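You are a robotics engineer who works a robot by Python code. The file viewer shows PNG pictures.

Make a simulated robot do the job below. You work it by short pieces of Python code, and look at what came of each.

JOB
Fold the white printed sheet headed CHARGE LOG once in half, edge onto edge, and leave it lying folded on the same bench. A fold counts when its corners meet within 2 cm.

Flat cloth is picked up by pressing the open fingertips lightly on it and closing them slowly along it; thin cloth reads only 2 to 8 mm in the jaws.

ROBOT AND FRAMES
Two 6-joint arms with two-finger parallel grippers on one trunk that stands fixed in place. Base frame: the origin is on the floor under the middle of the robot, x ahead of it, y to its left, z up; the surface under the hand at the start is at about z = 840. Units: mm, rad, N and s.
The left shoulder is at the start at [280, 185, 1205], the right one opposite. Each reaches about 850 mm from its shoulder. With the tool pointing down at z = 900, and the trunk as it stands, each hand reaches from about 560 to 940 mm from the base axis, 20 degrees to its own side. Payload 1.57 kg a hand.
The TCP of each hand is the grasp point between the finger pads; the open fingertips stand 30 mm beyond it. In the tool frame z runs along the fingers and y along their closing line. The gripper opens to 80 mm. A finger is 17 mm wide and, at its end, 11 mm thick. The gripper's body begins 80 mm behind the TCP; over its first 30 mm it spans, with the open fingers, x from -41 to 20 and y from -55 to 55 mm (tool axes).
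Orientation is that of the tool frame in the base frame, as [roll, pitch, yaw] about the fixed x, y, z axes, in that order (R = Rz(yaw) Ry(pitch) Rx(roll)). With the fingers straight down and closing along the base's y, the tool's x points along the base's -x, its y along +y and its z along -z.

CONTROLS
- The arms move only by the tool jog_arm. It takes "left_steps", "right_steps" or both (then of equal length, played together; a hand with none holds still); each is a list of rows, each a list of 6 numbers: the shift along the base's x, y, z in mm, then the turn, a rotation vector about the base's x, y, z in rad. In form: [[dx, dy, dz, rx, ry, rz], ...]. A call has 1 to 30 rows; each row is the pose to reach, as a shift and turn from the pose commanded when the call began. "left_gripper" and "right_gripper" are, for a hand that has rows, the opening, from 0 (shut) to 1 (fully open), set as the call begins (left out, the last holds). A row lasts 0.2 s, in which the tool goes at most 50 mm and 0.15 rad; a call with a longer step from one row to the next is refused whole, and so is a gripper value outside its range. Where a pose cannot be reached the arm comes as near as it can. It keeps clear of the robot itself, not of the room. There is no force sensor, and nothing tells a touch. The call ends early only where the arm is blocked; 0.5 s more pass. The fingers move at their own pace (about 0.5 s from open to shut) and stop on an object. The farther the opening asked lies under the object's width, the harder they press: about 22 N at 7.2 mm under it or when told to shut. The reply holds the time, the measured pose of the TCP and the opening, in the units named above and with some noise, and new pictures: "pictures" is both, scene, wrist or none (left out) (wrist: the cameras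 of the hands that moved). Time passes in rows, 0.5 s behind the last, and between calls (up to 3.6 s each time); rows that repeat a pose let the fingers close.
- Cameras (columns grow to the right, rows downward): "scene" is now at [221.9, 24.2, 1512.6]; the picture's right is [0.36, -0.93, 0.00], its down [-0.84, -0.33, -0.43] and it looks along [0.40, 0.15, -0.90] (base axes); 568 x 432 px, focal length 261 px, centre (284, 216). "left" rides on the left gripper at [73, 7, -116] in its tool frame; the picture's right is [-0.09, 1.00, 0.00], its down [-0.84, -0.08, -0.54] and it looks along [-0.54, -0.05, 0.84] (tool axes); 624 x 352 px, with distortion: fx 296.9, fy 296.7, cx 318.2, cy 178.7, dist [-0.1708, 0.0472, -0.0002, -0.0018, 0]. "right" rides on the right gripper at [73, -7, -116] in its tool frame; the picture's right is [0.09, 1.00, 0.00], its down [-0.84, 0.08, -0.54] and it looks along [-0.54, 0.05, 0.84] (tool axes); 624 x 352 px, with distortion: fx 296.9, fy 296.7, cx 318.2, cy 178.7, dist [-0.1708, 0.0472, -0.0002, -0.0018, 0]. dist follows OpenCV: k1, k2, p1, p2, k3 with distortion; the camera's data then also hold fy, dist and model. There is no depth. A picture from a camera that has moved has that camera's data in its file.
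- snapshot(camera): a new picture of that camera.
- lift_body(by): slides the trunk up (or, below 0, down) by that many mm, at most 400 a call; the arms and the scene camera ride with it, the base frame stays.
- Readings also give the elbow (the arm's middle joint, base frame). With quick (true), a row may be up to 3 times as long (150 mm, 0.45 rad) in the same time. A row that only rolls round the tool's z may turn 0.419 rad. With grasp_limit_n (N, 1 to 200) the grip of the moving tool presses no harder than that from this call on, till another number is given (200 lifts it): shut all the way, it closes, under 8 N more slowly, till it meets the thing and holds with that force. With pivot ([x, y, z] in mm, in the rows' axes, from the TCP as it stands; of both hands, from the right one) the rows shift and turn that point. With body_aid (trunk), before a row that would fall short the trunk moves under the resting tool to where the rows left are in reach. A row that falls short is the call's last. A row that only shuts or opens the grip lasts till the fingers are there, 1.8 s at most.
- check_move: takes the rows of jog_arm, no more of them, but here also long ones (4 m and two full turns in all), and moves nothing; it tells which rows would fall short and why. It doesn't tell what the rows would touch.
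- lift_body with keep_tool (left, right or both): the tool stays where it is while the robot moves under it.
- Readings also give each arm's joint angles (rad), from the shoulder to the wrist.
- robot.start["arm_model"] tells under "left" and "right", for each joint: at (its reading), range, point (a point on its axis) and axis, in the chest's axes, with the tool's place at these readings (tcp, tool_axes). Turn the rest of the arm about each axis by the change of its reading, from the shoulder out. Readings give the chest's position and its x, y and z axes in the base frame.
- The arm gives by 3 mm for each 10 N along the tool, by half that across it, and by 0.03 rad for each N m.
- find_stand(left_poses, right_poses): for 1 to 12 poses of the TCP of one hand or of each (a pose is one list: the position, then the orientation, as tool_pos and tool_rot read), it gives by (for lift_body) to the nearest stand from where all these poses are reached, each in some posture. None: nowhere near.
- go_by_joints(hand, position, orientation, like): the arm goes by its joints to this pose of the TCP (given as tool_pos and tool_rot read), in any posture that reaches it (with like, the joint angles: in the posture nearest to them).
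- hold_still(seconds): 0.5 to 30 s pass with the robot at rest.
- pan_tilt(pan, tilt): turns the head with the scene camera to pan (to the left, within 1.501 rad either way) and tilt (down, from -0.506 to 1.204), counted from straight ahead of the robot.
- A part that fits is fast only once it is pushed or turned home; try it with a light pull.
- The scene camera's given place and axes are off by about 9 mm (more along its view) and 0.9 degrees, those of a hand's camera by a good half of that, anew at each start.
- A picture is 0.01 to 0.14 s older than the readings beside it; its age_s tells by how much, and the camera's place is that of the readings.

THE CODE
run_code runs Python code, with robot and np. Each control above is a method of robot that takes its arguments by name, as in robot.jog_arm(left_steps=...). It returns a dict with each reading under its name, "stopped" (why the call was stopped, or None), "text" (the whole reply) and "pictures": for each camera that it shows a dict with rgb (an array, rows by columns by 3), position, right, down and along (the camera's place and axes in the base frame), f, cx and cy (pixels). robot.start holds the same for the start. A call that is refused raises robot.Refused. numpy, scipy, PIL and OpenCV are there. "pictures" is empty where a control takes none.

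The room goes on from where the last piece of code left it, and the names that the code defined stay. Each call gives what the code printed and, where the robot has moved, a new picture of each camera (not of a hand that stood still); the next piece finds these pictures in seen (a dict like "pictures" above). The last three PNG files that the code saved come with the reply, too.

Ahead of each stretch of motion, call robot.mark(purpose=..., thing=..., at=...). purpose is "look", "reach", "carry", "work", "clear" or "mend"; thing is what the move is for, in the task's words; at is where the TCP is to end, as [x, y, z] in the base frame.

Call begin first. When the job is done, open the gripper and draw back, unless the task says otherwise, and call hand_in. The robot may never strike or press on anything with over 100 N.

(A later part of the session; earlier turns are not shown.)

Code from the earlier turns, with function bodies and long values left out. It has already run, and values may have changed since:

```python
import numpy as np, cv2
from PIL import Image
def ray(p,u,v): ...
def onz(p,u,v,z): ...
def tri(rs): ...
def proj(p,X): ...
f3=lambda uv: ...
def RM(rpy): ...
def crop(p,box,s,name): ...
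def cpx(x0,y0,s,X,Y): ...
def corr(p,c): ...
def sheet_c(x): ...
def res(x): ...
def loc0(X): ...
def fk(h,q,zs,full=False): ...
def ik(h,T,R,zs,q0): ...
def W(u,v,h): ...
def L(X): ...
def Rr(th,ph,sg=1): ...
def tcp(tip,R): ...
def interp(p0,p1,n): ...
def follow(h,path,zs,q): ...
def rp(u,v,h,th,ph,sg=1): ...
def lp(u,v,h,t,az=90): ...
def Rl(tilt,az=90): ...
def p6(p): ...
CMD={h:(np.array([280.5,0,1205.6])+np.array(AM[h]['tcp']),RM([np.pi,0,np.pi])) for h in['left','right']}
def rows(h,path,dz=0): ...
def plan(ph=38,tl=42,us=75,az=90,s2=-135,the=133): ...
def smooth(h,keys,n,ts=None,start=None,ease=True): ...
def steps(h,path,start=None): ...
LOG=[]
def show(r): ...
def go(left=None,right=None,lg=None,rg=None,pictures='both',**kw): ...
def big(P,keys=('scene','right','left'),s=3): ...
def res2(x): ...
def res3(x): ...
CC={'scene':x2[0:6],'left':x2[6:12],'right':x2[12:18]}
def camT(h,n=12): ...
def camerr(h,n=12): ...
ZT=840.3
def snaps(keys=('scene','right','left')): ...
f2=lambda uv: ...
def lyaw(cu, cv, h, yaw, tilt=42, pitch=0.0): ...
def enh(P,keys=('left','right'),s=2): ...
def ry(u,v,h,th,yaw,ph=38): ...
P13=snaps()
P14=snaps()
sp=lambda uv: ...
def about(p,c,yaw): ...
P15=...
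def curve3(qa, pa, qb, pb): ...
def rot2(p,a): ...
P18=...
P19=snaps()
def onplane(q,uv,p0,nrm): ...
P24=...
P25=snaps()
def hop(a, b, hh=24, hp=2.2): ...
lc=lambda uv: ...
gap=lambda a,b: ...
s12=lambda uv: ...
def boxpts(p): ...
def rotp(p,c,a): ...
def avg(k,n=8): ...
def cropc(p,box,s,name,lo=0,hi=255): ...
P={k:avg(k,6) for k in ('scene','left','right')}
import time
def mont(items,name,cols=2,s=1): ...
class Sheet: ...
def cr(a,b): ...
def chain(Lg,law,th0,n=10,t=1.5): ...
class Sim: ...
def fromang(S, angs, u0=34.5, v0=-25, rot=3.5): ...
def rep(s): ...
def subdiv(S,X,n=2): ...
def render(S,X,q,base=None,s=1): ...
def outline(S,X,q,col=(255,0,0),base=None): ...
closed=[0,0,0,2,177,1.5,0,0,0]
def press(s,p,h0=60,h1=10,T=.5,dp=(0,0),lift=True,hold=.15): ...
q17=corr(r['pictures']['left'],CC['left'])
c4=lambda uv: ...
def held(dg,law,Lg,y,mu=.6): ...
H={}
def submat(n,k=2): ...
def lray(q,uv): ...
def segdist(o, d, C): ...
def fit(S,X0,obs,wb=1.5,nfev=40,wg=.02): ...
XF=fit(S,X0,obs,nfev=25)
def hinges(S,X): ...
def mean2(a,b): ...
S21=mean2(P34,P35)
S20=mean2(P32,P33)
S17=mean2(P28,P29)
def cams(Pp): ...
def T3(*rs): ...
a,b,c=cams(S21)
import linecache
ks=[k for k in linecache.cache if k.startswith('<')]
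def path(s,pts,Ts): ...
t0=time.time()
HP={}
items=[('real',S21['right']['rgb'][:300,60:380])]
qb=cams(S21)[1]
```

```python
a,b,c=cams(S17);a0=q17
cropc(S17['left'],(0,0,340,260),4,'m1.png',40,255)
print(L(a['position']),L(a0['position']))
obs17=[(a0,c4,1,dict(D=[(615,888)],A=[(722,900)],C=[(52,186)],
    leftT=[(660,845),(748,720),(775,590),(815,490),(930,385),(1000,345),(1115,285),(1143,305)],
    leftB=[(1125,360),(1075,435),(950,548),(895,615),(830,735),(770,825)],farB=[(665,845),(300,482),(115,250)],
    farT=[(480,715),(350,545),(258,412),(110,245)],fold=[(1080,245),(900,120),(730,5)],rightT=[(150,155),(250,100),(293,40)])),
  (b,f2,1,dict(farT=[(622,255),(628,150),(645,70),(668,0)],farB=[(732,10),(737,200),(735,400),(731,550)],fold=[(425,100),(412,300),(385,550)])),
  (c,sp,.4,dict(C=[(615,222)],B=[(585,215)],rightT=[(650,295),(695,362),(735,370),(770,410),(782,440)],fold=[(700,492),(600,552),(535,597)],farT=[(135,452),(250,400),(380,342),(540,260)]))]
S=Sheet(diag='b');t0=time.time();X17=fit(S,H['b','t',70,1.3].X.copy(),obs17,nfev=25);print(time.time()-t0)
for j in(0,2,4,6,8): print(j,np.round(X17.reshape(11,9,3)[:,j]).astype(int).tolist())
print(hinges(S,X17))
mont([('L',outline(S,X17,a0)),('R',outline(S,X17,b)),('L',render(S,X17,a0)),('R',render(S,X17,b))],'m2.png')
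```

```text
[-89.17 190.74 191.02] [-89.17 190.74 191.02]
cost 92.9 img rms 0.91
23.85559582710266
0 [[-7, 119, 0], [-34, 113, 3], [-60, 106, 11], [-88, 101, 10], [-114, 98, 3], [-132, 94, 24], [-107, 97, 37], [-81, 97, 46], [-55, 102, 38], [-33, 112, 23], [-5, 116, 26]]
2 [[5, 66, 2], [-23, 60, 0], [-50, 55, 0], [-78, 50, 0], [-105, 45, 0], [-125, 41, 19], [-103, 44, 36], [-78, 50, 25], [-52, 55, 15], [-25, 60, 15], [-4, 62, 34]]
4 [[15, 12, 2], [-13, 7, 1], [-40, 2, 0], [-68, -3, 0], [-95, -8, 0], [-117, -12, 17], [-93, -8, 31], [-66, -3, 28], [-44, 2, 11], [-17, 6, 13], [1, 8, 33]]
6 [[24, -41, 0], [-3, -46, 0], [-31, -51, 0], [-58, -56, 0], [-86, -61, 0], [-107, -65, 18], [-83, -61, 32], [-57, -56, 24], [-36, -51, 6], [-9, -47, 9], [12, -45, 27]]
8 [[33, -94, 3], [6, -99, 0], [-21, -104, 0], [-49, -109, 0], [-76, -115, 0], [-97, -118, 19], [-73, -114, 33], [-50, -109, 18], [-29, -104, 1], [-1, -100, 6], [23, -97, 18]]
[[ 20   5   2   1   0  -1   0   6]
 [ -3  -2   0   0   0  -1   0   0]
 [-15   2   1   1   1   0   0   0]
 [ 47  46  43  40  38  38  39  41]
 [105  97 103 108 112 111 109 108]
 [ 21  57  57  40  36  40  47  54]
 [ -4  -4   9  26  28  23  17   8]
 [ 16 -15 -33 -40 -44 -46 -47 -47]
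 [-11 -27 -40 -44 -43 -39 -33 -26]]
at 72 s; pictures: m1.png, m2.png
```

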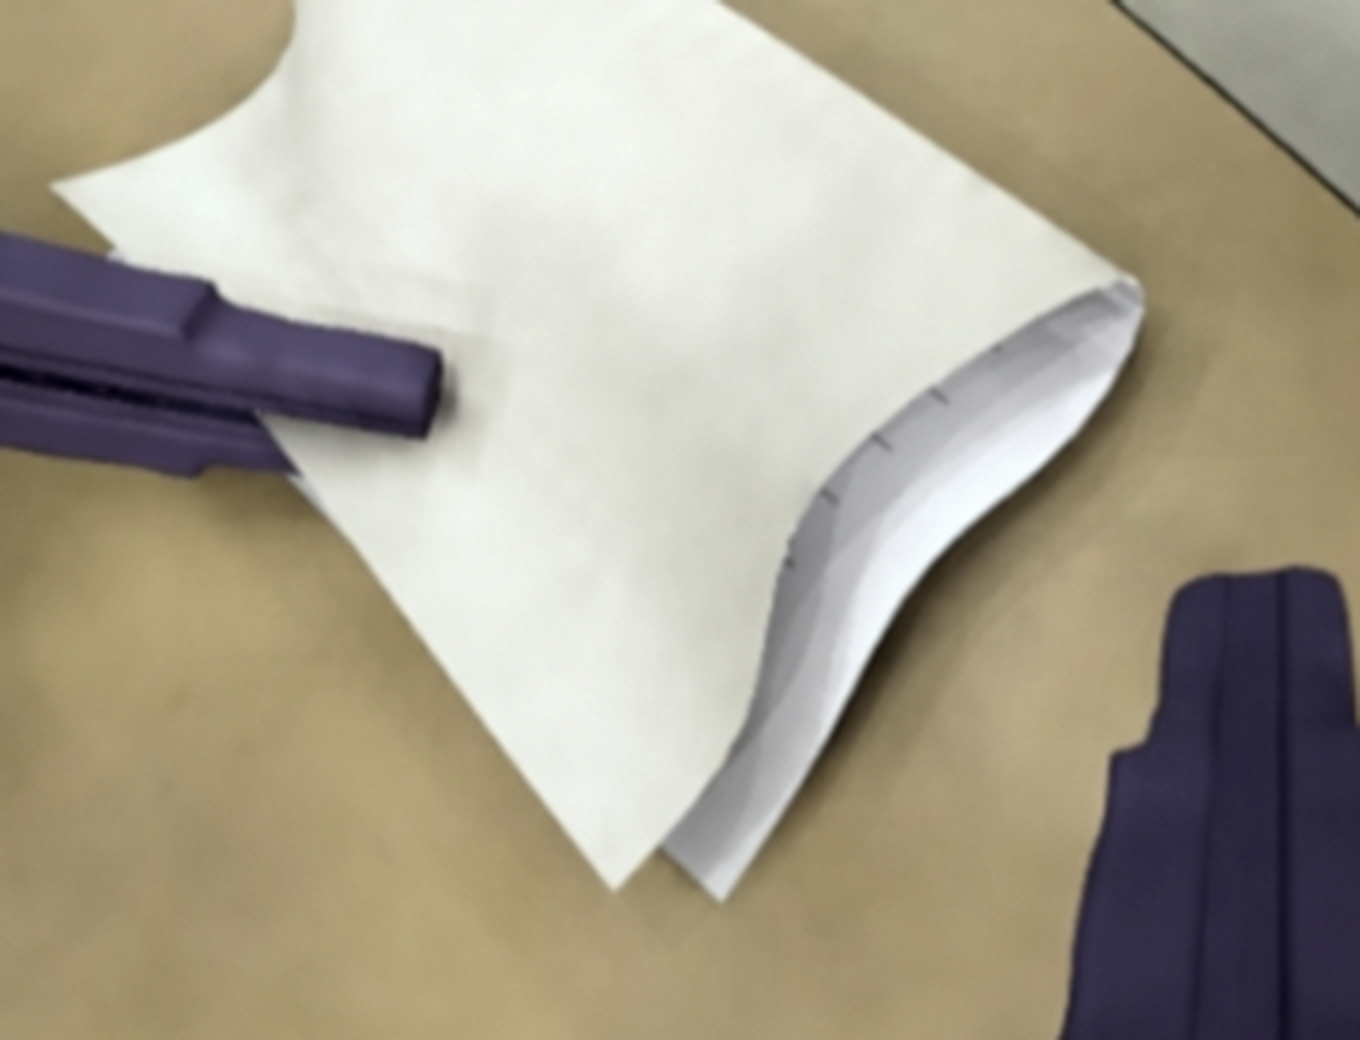

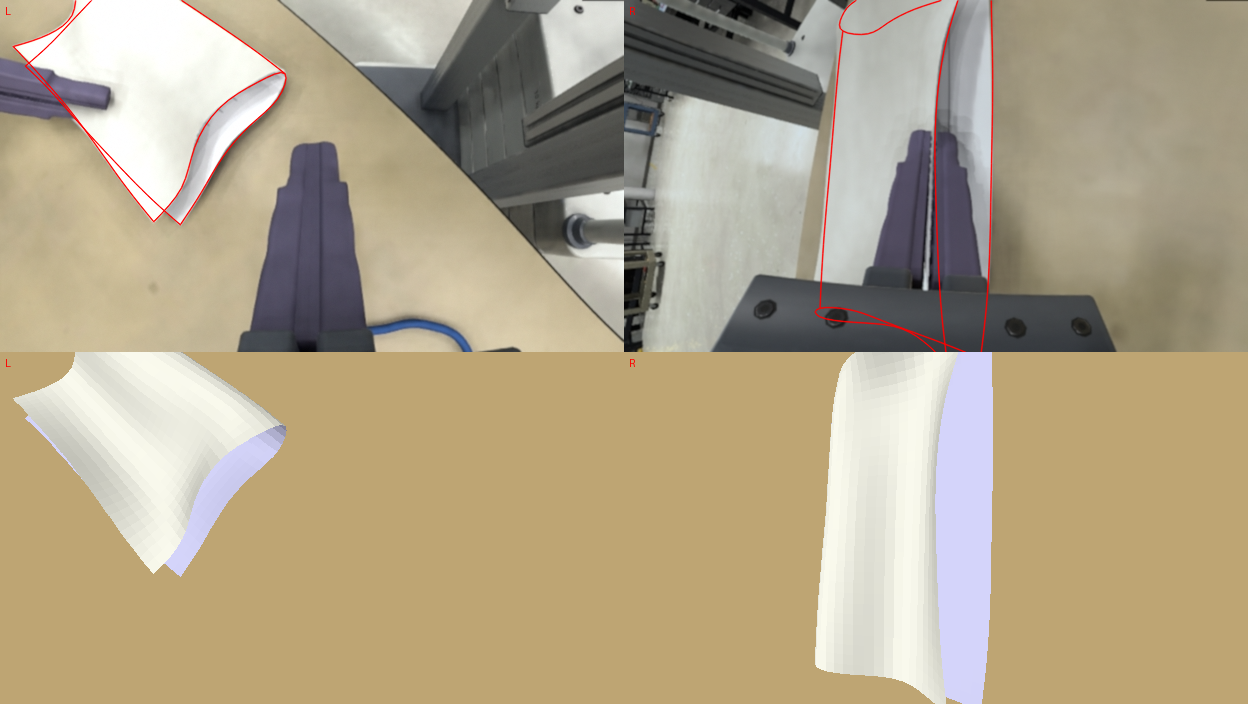

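```python
S9=mean2(P13,P14);a,b,c=cams(S9)
cropc(S9['scene'],(230,170,350,260),8,'m1.png',40,255)
Image.fromarray(S9['right']['rgb']).resize((1248,704),Image.LANCZOS).save('m2.png')
```

```text
at 72 s; pictures: m1.png, m2.png
```

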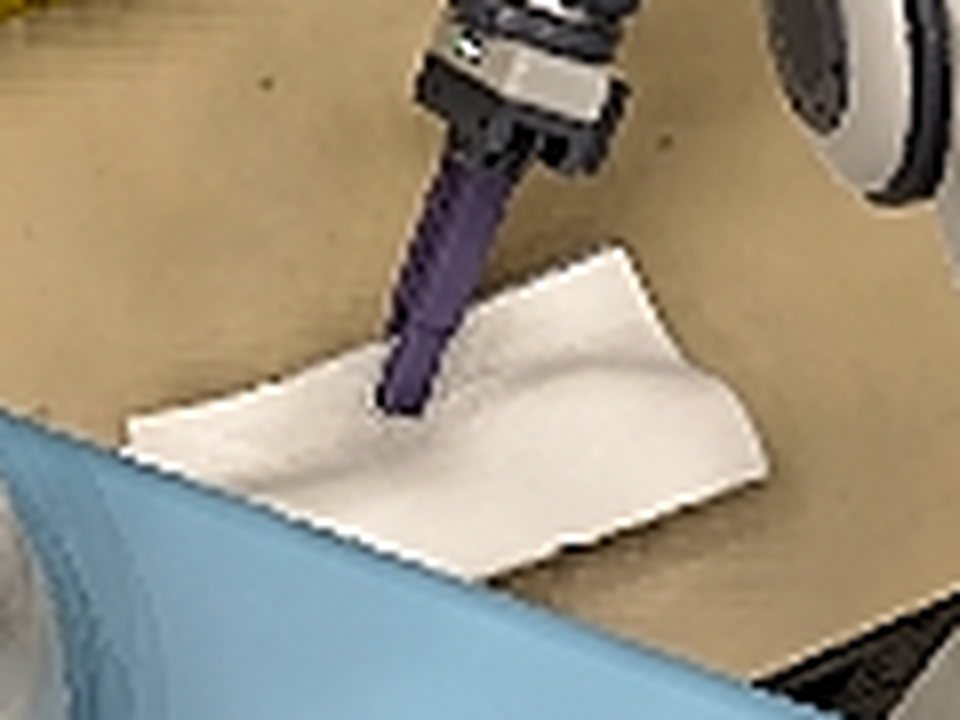

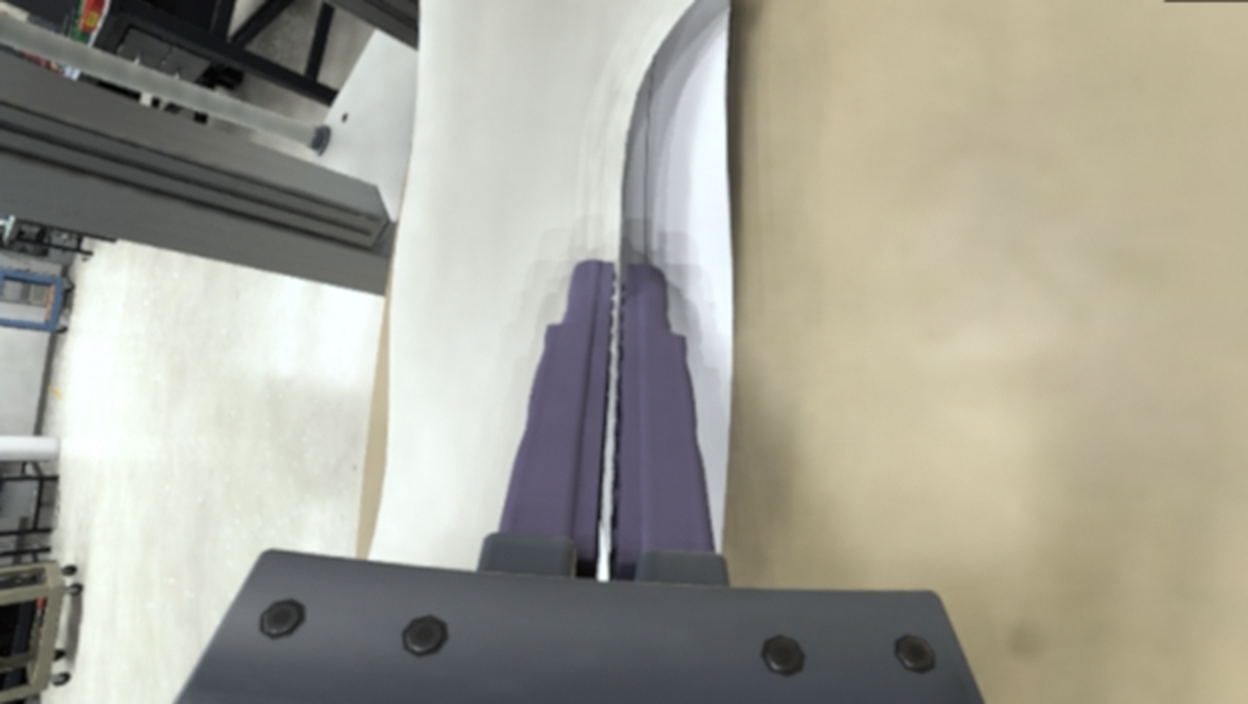

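```python
a9=corr(LOG[9]['pictures']['left'],CC['left']);c49=lambda uv:(80+(uv[0]+.5)/4-.5,(uv[1]+.5)/4-.5)
obs9=[(a9,c49,1,dict(D=[(410,728)],A=[(487,750)],
    leftT=[(520,672),(585,630),(610,570),(628,510),(665,437),(720,378),(795,330),(880,313),(960,325),(1005,350),(1017,375)],
    leftB=[(1000,405),(900,480),(740,590),(620,668)],farB=[(460,710),(325,450),(205,220)],
    farT=[(370,590),(335,490),(290,380),(228,215),(178,10)],fold=[(970,300),(900,185),(780,5)])),
  (b,f2,1,dict(farT=[(621,255),(628,140),(655,55),(697,0)],farB=[(730,10),(728,150),(733,300),(725,540)],fold=[(418,50),(400,200),(388,350),(372,550)])),
  (c,sp,.4,dict(C=[(623,245)],D=[(128,418)],rightT=[(655,310),(690,365),(725,388),(755,430),(768,470)],fold=[(690,503),(580,543),(485,577)],farT=[(250,388),(380,340),(540,272)]))]
S=Sheet(diag='b');t0=time.time();X9=fit(S,H['b','t',45,None].X9.copy(),obs9,nfev=25);print(time.time()-t0)
for j in(0,2,4,6,8): print(j,np.round(X9.reshape(11,9,3)[:,j]).astype(int).tolist())
print(hinges(S,X9))
mont([('L',outline(S,X9,a9)),('R',outline(S,X9,b)),('L',render(S,X9,a9)),('R',render(S,X9,b))],'m2.png')
for k in H: print(k,hinges(H[k].S,H[k].X9)[:,1],hinges(H[k].S,H[k].X)[:,1])
```

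```text
cost 82.1 img rms 0.64
32.78142070770264
0 [[6, 118, 8], [-22, 116, 2], [-49, 114, 2], [-77, 112, 0], [-104, 109, 7], [-97, 109, 34], [-81, 107, 57], [-53, 103, 53], [-36, 109, 32], [-15, 113, 14], [12, 110, 17]]
2 [[9, 64, 8], [-17, 62, 0], [-45, 60, 0], [-73, 58, 0], [-101, 56, 5], [-100, 55, 33], [-83, 53, 55], [-61, 56, 38], [-43, 59, 17], [-17, 60, 8], [-1, 60, 32]]
4 [[15, 10, 2], [-13, 8, 0], [-41, 6, 0], [-69, 4, 0], [-97, 2, 3], [-103, 1, 31], [-81, 0, 49], [-59, 2, 32], [-43, 5, 9], [-15, 6, 9], [0, 6, 32]]
6 [[19, -43, 0], [-9, -46, 0], [-37, -48, 0], [-65, -50, 0], [-92, -52, 3], [-104, -53, 29], [-80, -54, 43], [-59, -51, 25], [-42, -49, 4], [-14, -48, 9], [-2, -45, 34]]
8 [[23, -97, 0], [-5, -99, 0], [-33, -102, 0], [-61, -104, 0], [-88, -106, 4], [-105, -107, 27], [-79, -107, 38], [-60, -105, 18], [-38, -102, 0], [-17, -100, 18], [10, -95, 22]]
[[ 12  12   8   3   2   0   0   0]
 [  0   1   0   0   0   0   0   0]
 [ 14  13  10   8   7   7   7   7]
 [ 93  87  82  76  70  64  58  51]
 [ 27  31  45  57  69  80  89  98]
 [ 66  92  82  76  72  70  69  68]
 [ 12   4  16  18  17  12   6   0]
 [  3 -25 -38 -48 -52 -54 -58 -62]
 [-35 -56 -65 -60 -53 -67 -42  -9]]
('b', 'q', 60, None) [  0   0   0   0 177   3  -5 -10 -12] [  0   0   0   0 177   3  -5 -10 -12]
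('b', 'q', 85, None) [  0   0   6  45  82  38  13  -6 -21] [  0   0   7  46  82  37  12  -6 -21]
('alt', 'q', 85, None) [  0   0   4  37 100  35  12  -8 -25] [  0   0   0   1 177   2  -4  -9 -14]
('b', 't', 45, None) [  0   0   0  51  91  46  11 -12 -23] [  0   0   0  49  91  47  11 -12 -22]
('b', 't', 70, None) [  0   0   7  53  71  45  16  -6 -23] [  0   0   6  53  71  45  16  -7 -23]
('b', 't', 70, 1.9) [  0   0   7  53  71  45  16  -6 -23] [  0   0   3  42  94  35  12  -8 -22]
('b', 't', 70, 1.3) [  0   0   7  53  71  45  16  -6 -23] [  0   0   1  29 118  24   6  -9 -19]
at 72 s; pictures: m2.png
```

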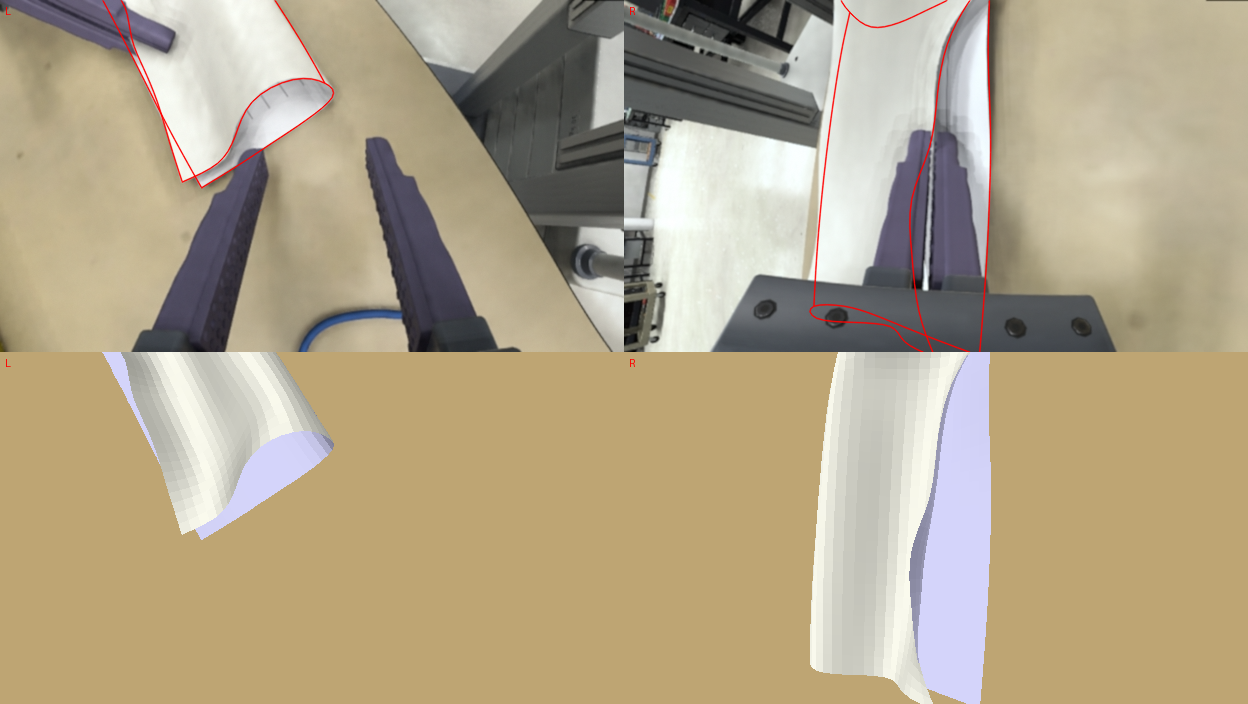

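```python
S=Sheet(diag='b');thF,_=S.ang(XF);im_=S.I[S.H[:,:2]].mean(1);jm_=S.J[S.H[:,:2]].mean(1)
isrow=S.I[S.H[:,0]]==S.I[S.H[:,1]];iscol=S.J[S.H[:,0]]==S.J[S.H[:,1]];isd=~isrow&~iscol
def allh(th):
    for i2 in range(1,20):
        o=''
        for j2 in range(1,16):
            k=np.nonzero((im_==i2/2)&(jm_==j2/2))[0];o+='%5d'%round(np.degrees(th[k[0]])) if len(k) else '    .'
        print('%4.1f'%(i2/2),o)
allh(thF)
t0=time.time()
for nm,zone,Lg in(('rows4-6',(im_>=4)&(im_<=6),70),('rows4-6',(im_>=4)&(im_<=6),100),('all',im_>0,70)):
    s=Sim(S,XF+[0,0,1],Lg,'t',mu=.8,mup=.8);s.th0=thF*zone;s.run(.8);print(nm,Lg,rep(s),round(time.time()-t0))
```

```text
0.5    -3   -1   -2   -4    1   -1    1    0    1    1    0    0    1    3   10
 1.0     1    .    1    .   -1    .    0    .    1    .    2    .    3    .   -2
 1.5    -3    0   -1   -2    2   -1    3   -1    2   -1    2    0    3    8   18
 2.0     2    .    1    .    0    .    0    .    1    .    2    .    2    .  -10
 2.5    -2    1    0   -1    3   -1    4   -2    3   -2    3    0    1   20  -19
 3.0     5    .    5    .    5    .    5    .    5    .    7    .   11    .   29
 3.5    -1    1    3   -1    4   -1    4   -2    5   -3    7   -4    8    2   -1
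 4.0    22    .   32    .   39    .   44    .   50    .   54    .   57    .   66
 4.5    17  -10   14   -8   12   -8   12   -8   13   -8   12   -8   12   -8   13
 5.0    98    .   90    .   82    .   77    .   77    .   78    .   78    .   79
 5.5     2   -1    0    0    5   -3   13   -9   13   -9   13   -9   14   -9   15
 6.0    30    .   25    .   39    .   54    .   42    .   31    .   21    .   11
 6.5    -6    4   25  -15   36  -22   -6    5   -2    2   -1    2    1    2   -1
 7.0     3    .   22    .    8    .    3    .    9    .   10    .    7    .    9
 7.5    53  -18   16    0  -13  -17    6   -1    1    0   -4    5    1    0    6
 8.0   -48    .  -42    .  -16    .  -11    .   -9    .   -4    .   -6    .   -4
 8.5    25  -24   26  -27   13  -22    3   -3    4   -5   -2    7   10   -2    5
 9.0   -20    .  -47    .  -31    .  -14    .  -19    .   -7    .   -1    .    4
 9.5   -14    3   38  -43   30  -40   -3    2   15  -17   17    2   13   -7  -10
rows4-6 70 C-B [19. 26.  0.] D-A [-14.  19.   1.] crestR 32 crestL 29 hA 0 vmax 10 2
rows4-6 100 C-B [18. 26. -0.] D-A [-15.  19.   3.] crestR 35 crestL 31 hA 0 vmax 18 5
all 70 C-B [19. 35. -0.] D-A [-16.   2.  56.] crestR 36 crestL 35 hA 0 vmax 15 7
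at 72 s; pictures: none, as the robot has not moved
```

```python
robot.mark(purpose='look',thing='folded sheet, to see whether it settles',at=[float(x) for x in CMD['left'][0]])
r=robot.hold_still(seconds=2.0);print(r['time'])
P44={k:avg(k,4) for k in ('scene','left','right')}
enh(P44);cropc(P44['scene'],(230,170,350,260),8,'scene.png',40,255)
for k in P44: print(k,np.abs(cv2.GaussianBlur(P44[k]['rgb'].astype(float)-P[k]['rgb'],(0,0),1)).max())
```

```text
74.0
scene 33.09792492834693
left 45.92974005913111
right 57.19425208560721
at 74 s; pictures: scene, left.png, right.png, scene.png
```

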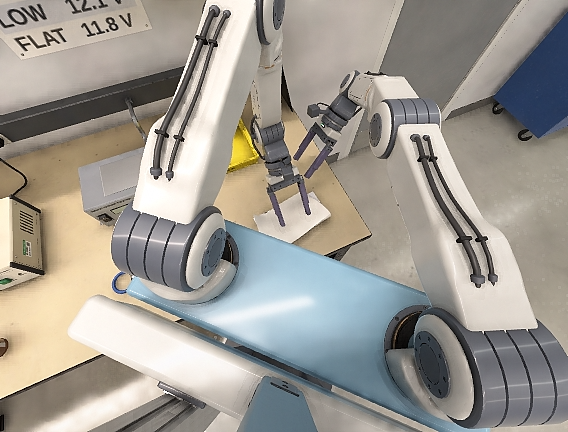

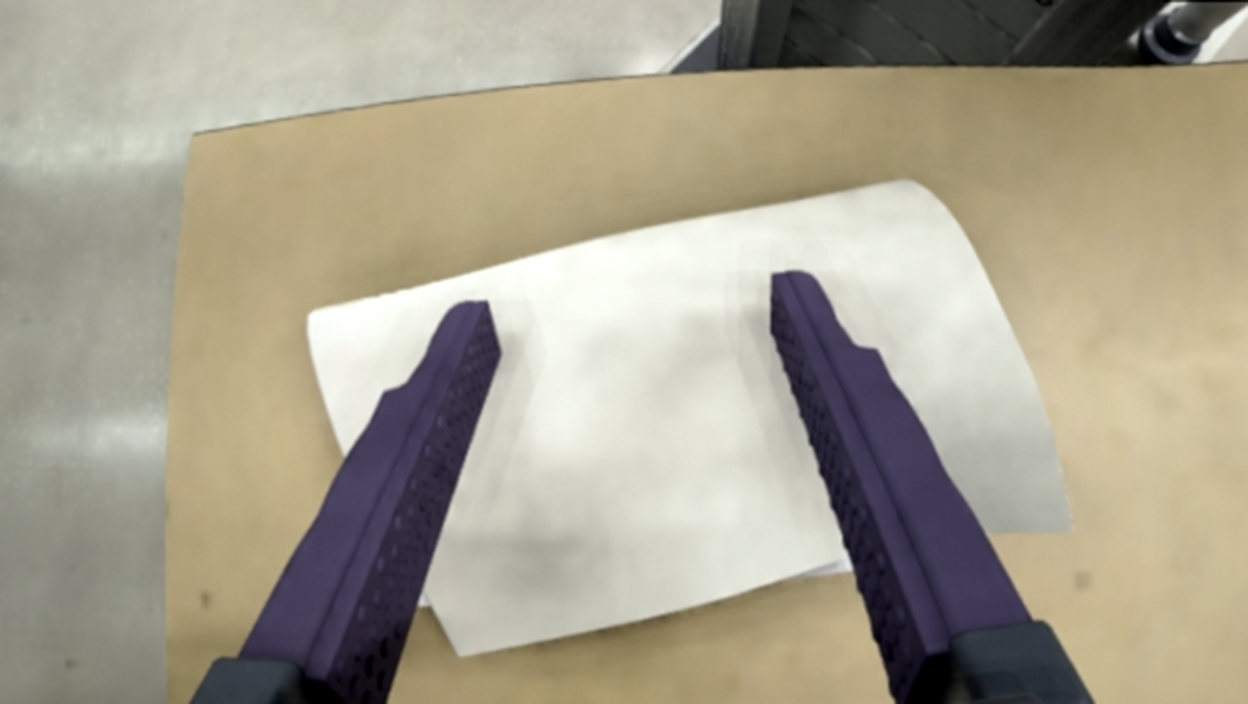

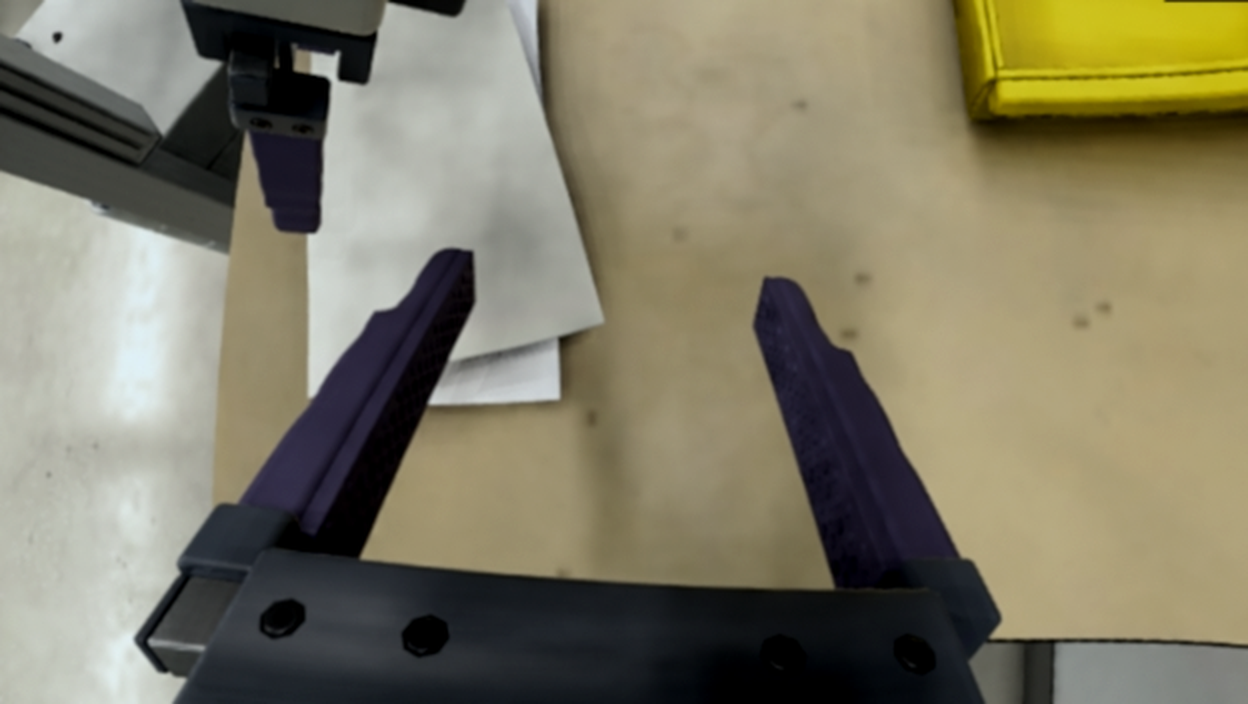

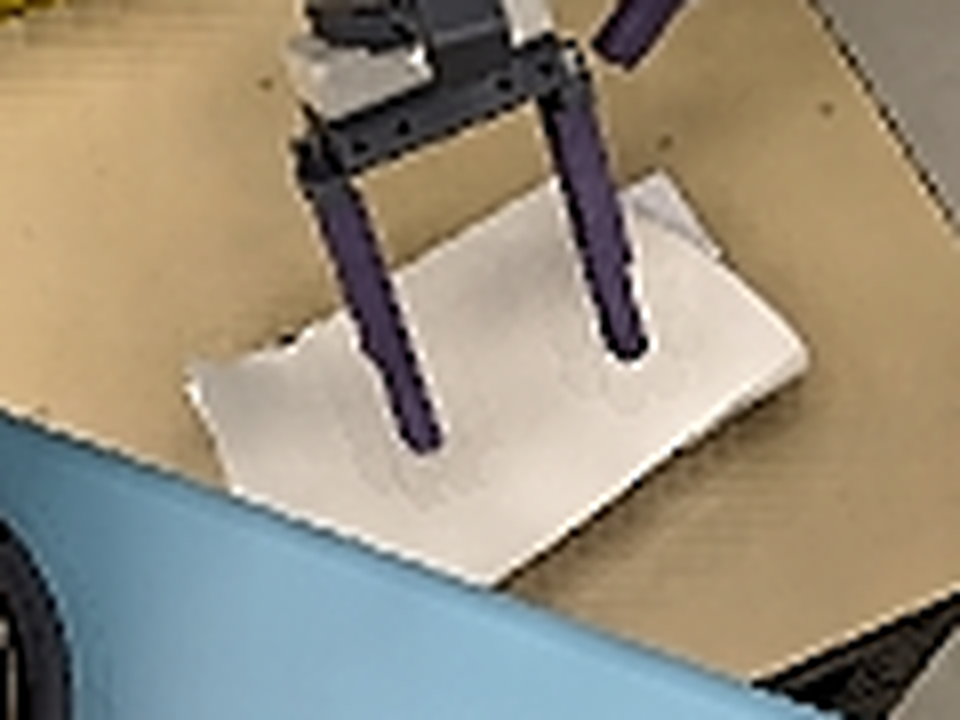

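```python
r=robot.hold_still(seconds=10.0);print(r['time'])
P45={k:avg(k,4) for k in ('scene','left','right')}
enh(P45);cropc(P45['scene'],(230,170,350,260),8,'scene.png',40,255)
```

```text
84.0
at 84 s; pictures: scene, left.png, right.png, scene.png
```

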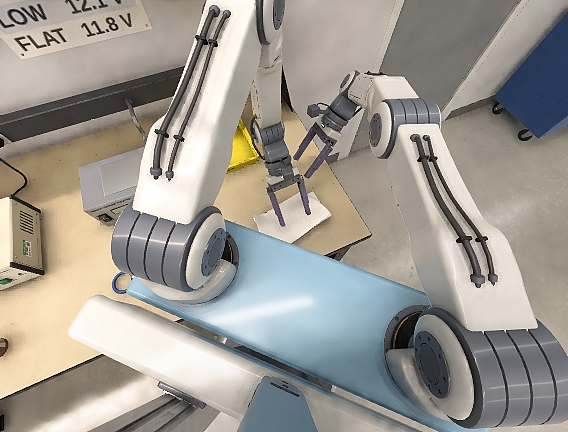

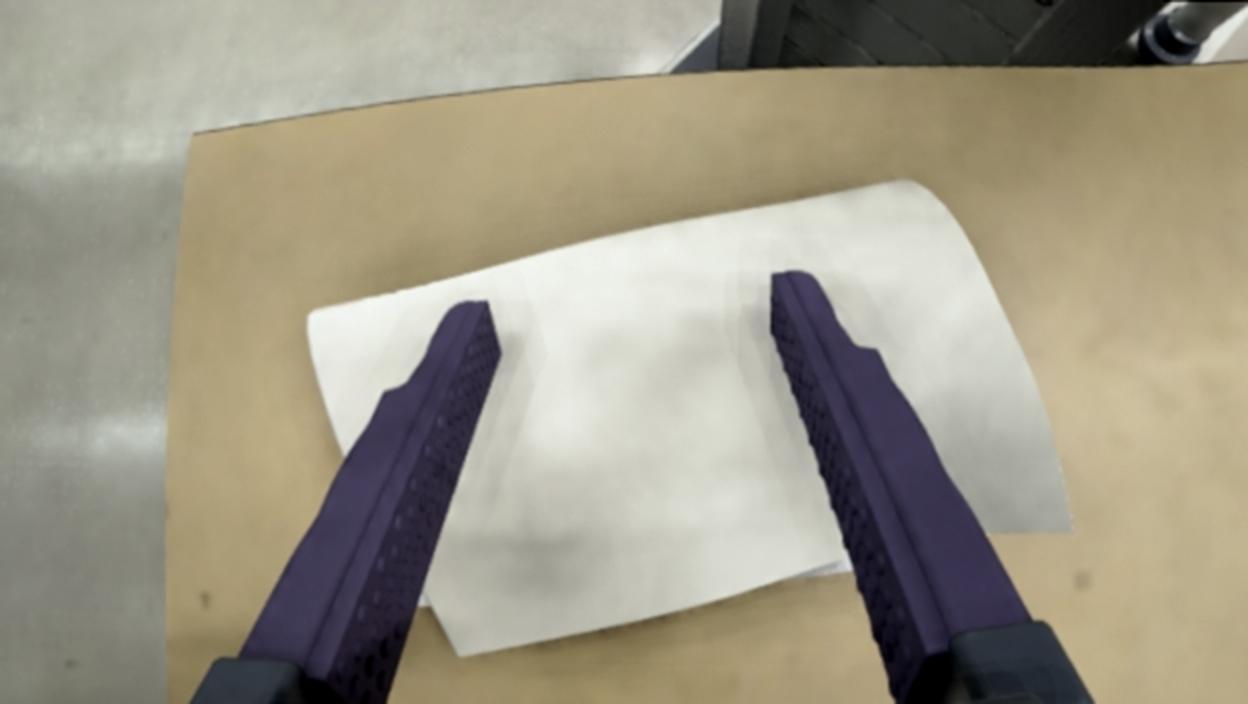

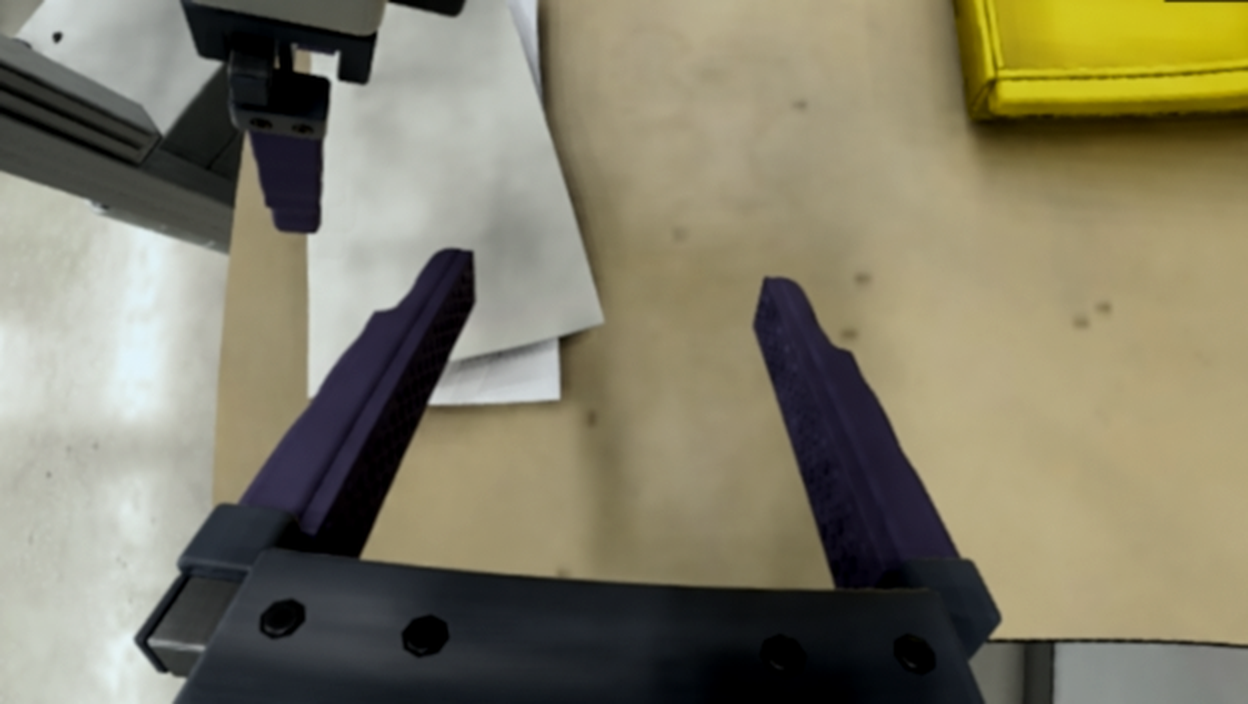

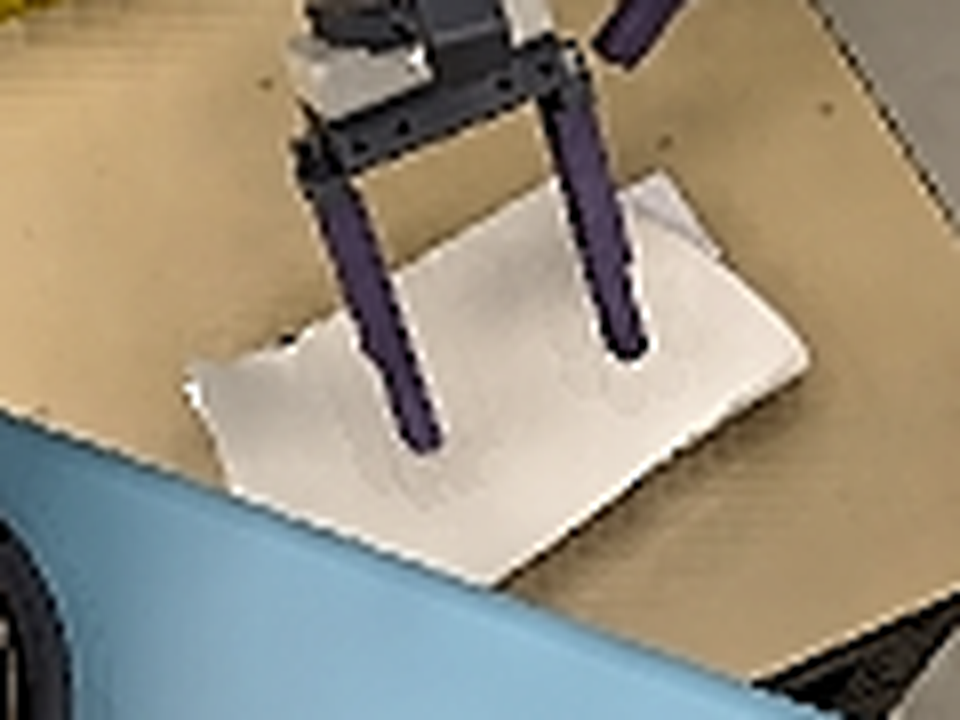

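```python
cropc(mean2(P18,P19)['left'],(180,60,400,230),6,'m1.png',60,255)
cropc(mean2(P24,P25)['left'],(320,140,520,350),5,'m2.png',60,255)
cropc(P15['left'],(110,0,420,330),4,'m3.png',60,255)
```

```text
at 84 s; pictures: m1.png, m2.png, m3.png
```

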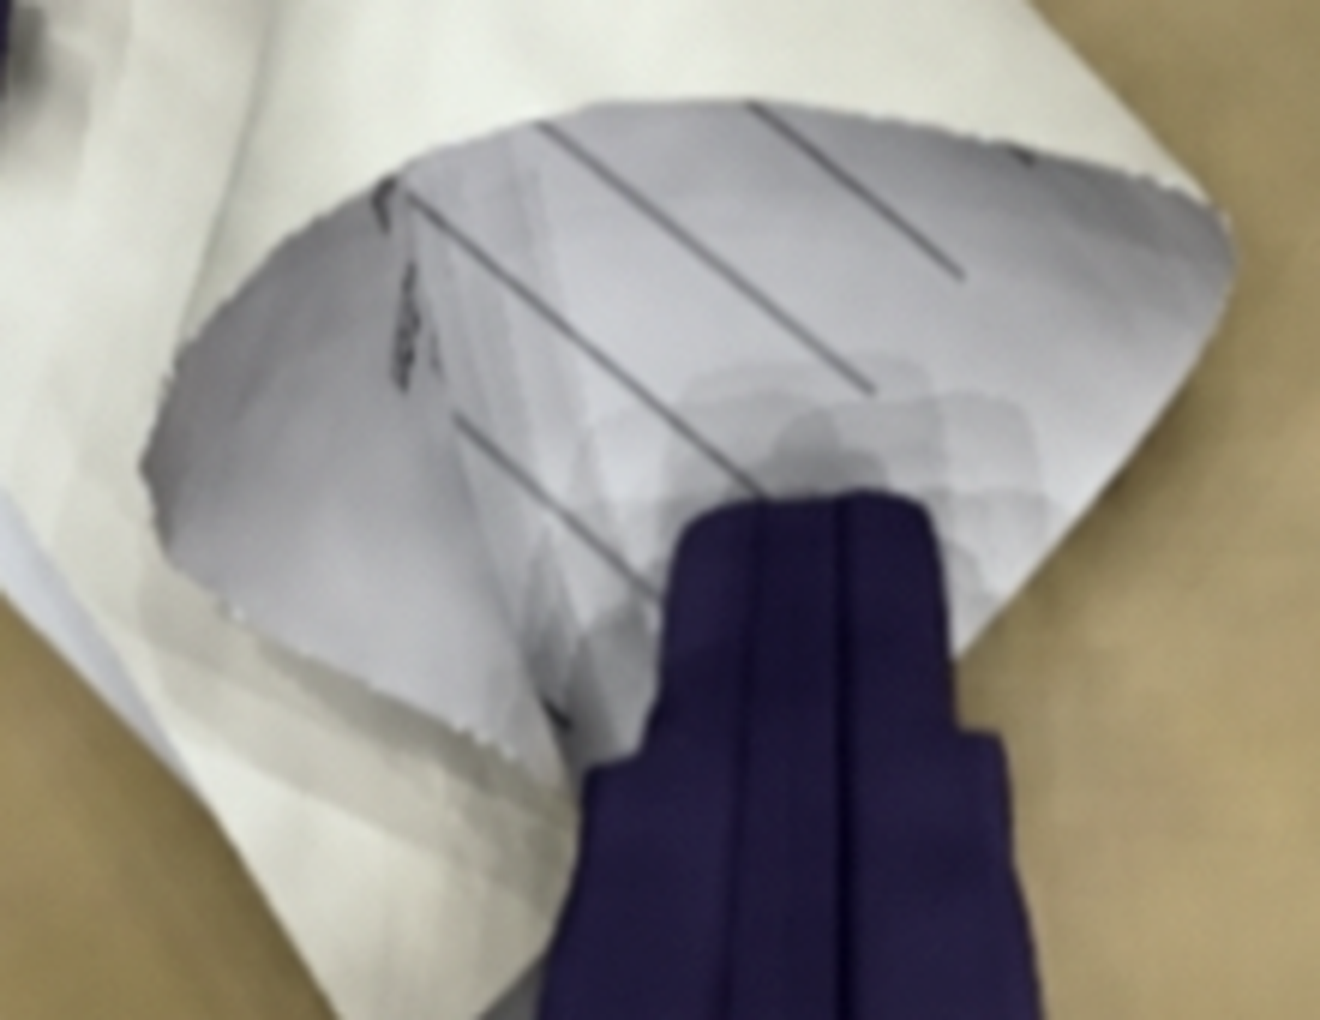

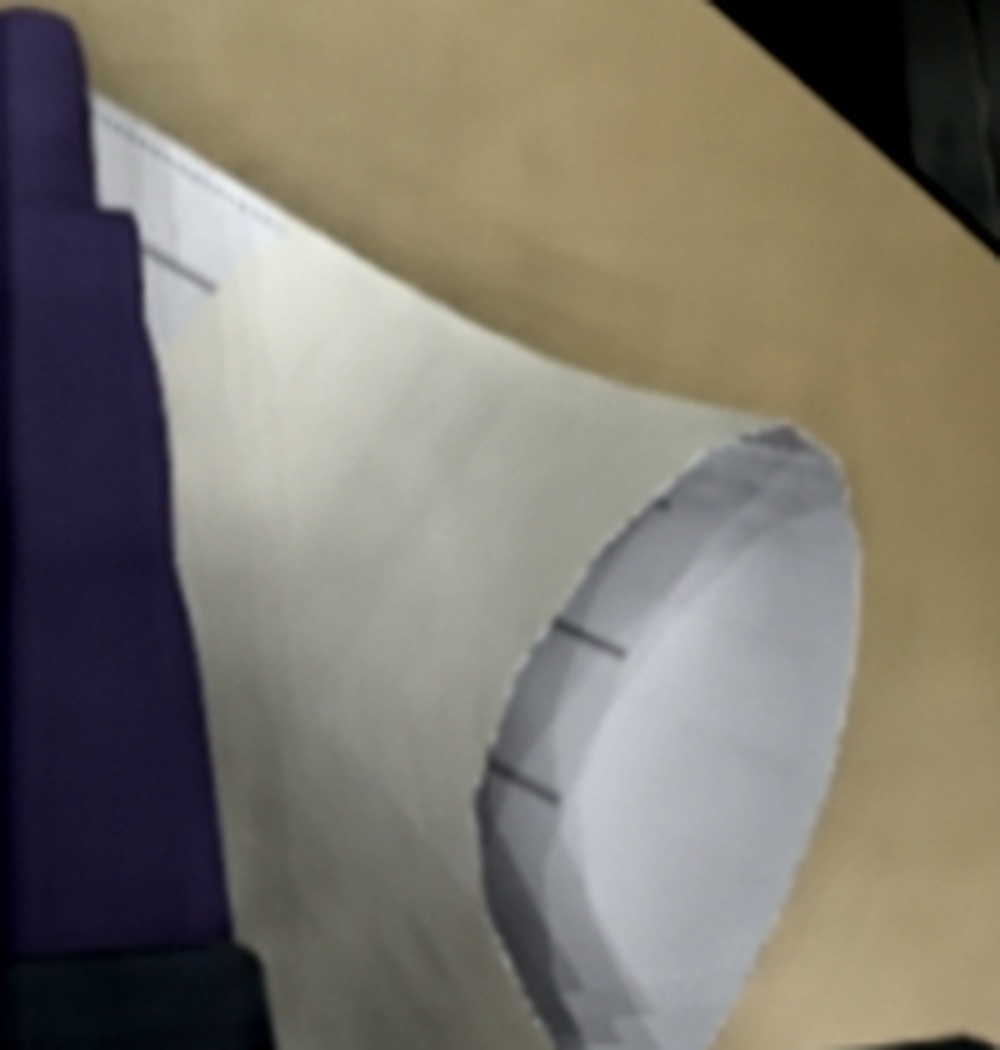

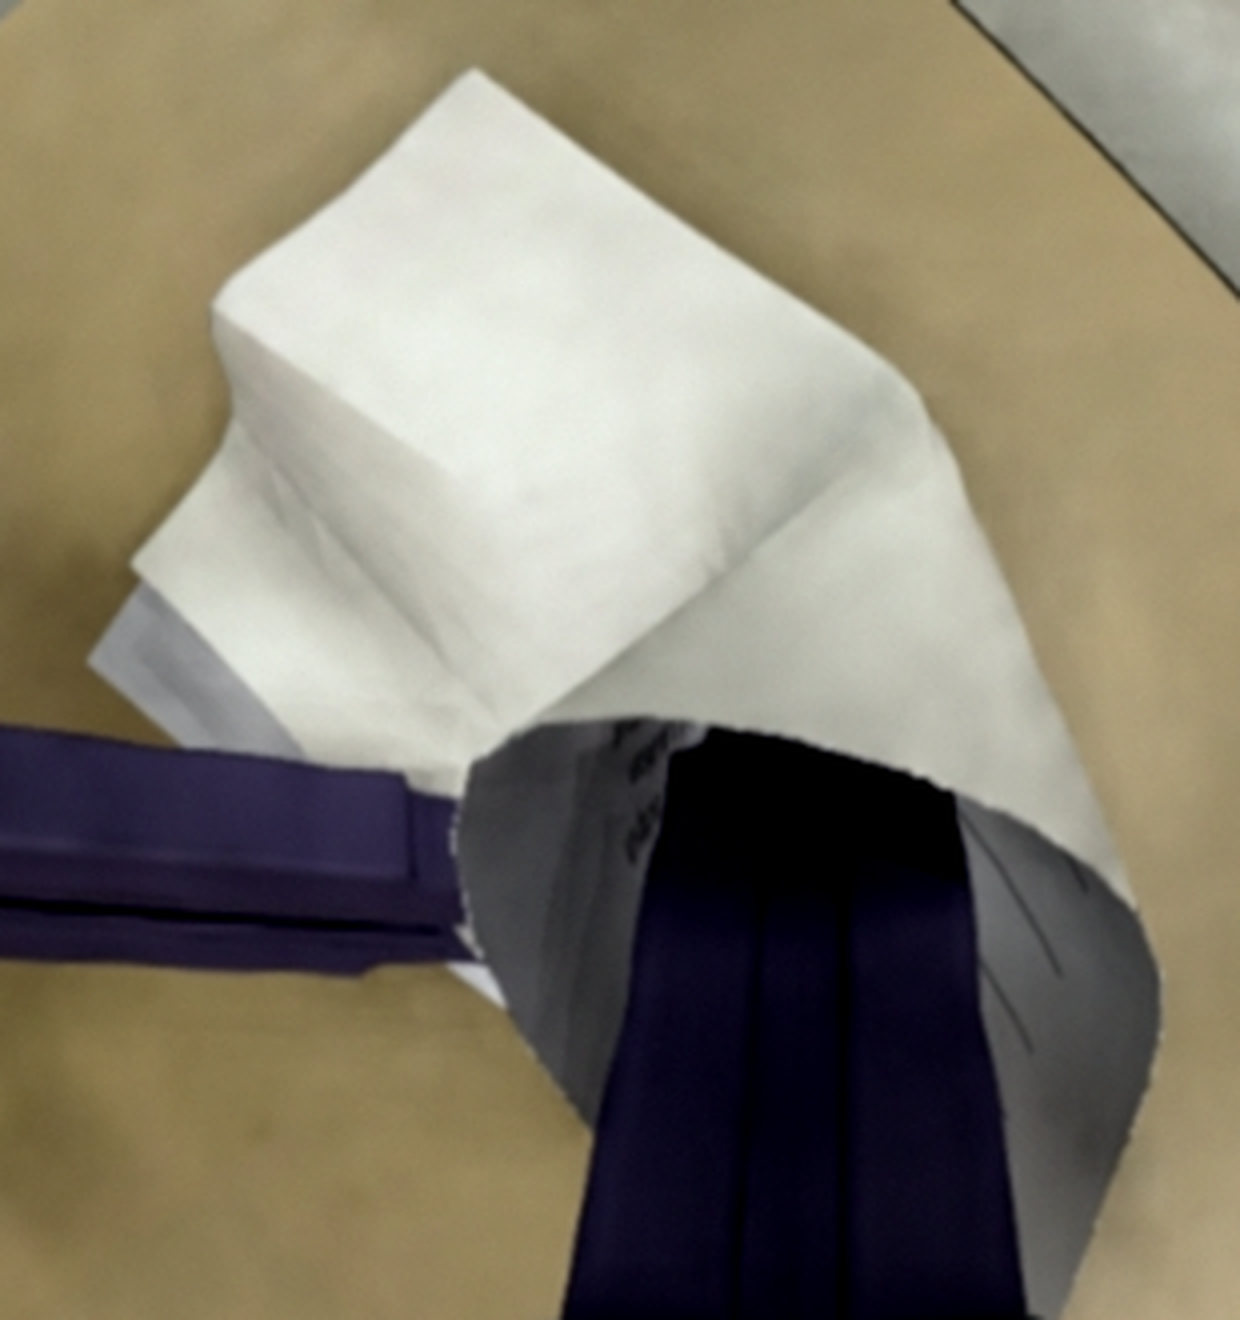

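```python
S=Sheet(diag='b');t0=time.time()
base={}
for nm,fr,Lg in(('memory',np.ones_like(thF),60),('half',((im_>=4)&(im_<=6))*.4,58)):
    s=Sim(S,XF+[0,0,1],Lg,'t',mu=.8,mup=.8);s.th0=thF*fr;s.run(.5);base[nm]=(s.X.copy(),s.th0.copy(),Lg);print(nm,rep(s))
    for j in(2,4,6):
        Xr=base[nm][0].reshape(11,9,3);a=Xr[6,j]+[0,0,10];d=Xr[4,j]-Xr[3,j];d[2]=0;d/=np.linalg.norm(d);b=Xr[3,j]+d*(56-20);b[2]=9
        s=Sim(S,base[nm][0],Lg,'t',mu=.8,mup=.8);s.th0=base[nm][1].copy();path(s,[a,b,b],[.6,.25]);print('  j',j,np.round(a),np.round(b),rep(s),hinges(S,s.X)[4],round(time.time()-t0))
```

```text
memory C-B [18. 34.  0.] D-A [-17.   1.  56.] crestR 34 crestL 34 hA 0 vmax 68
  j 2 [-89.  24.  43.] [-94.  18.   9.] C-B [13. 21. -1.] D-A [-19.  -7.  53.] crestR 32 crestL 20 hA 0 vmax 54 [139 151 155 133 121 111 105 103] 4
  j 4 [-73. -28.  45.] [-88. -36.   9.] C-B [ 8. 24.  0.] D-A [-23. -16.  65.] crestR 26 crestL 39 hA 0 vmax 40 [122 127 134 146 156 134 122 116] 6
  j 6 [-57. -79.  43.] [-82. -89.   9.] C-B [ 3. 17.  2.] D-A [-19. -21.  67.] crestR 15 crestL 43 hA 0 vmax 20 [112 114 118 125 138 153 159 146] 9
half C-B [21. 40.  0.] D-A [-31.  27.   0.] crestR 40 crestL 36 hA 0 vmax 65
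  j 2 [-90.  25.  49.] [-94.  18.   9.] C-B [12. 22.  0.] D-A [-13.  17.   4.] crestR 38 crestL 19 hA 0 vmax 39 [135 149 156 131 114 102  94  90] 13
  j 4 [-71. -25.  52.] [-88. -36.   9.] C-B [ 6. 20. -0.] D-A [-22.  15.  15.] crestR 26 crestL 31 hA 0 vmax 47 [110 121 133 146 157 135 121 113] 15
  j 6 [-52. -76.  52.] [-83. -89.   9.] C-B [ 2. 15.  1.] D-A [-23.  10.  19.] crestR 14 crestL 43 hA 0 vmax 47 [ 90  99 110 122 136 151 159 144] 18
at 84 s; pictures: none, as the robot has not moved
```

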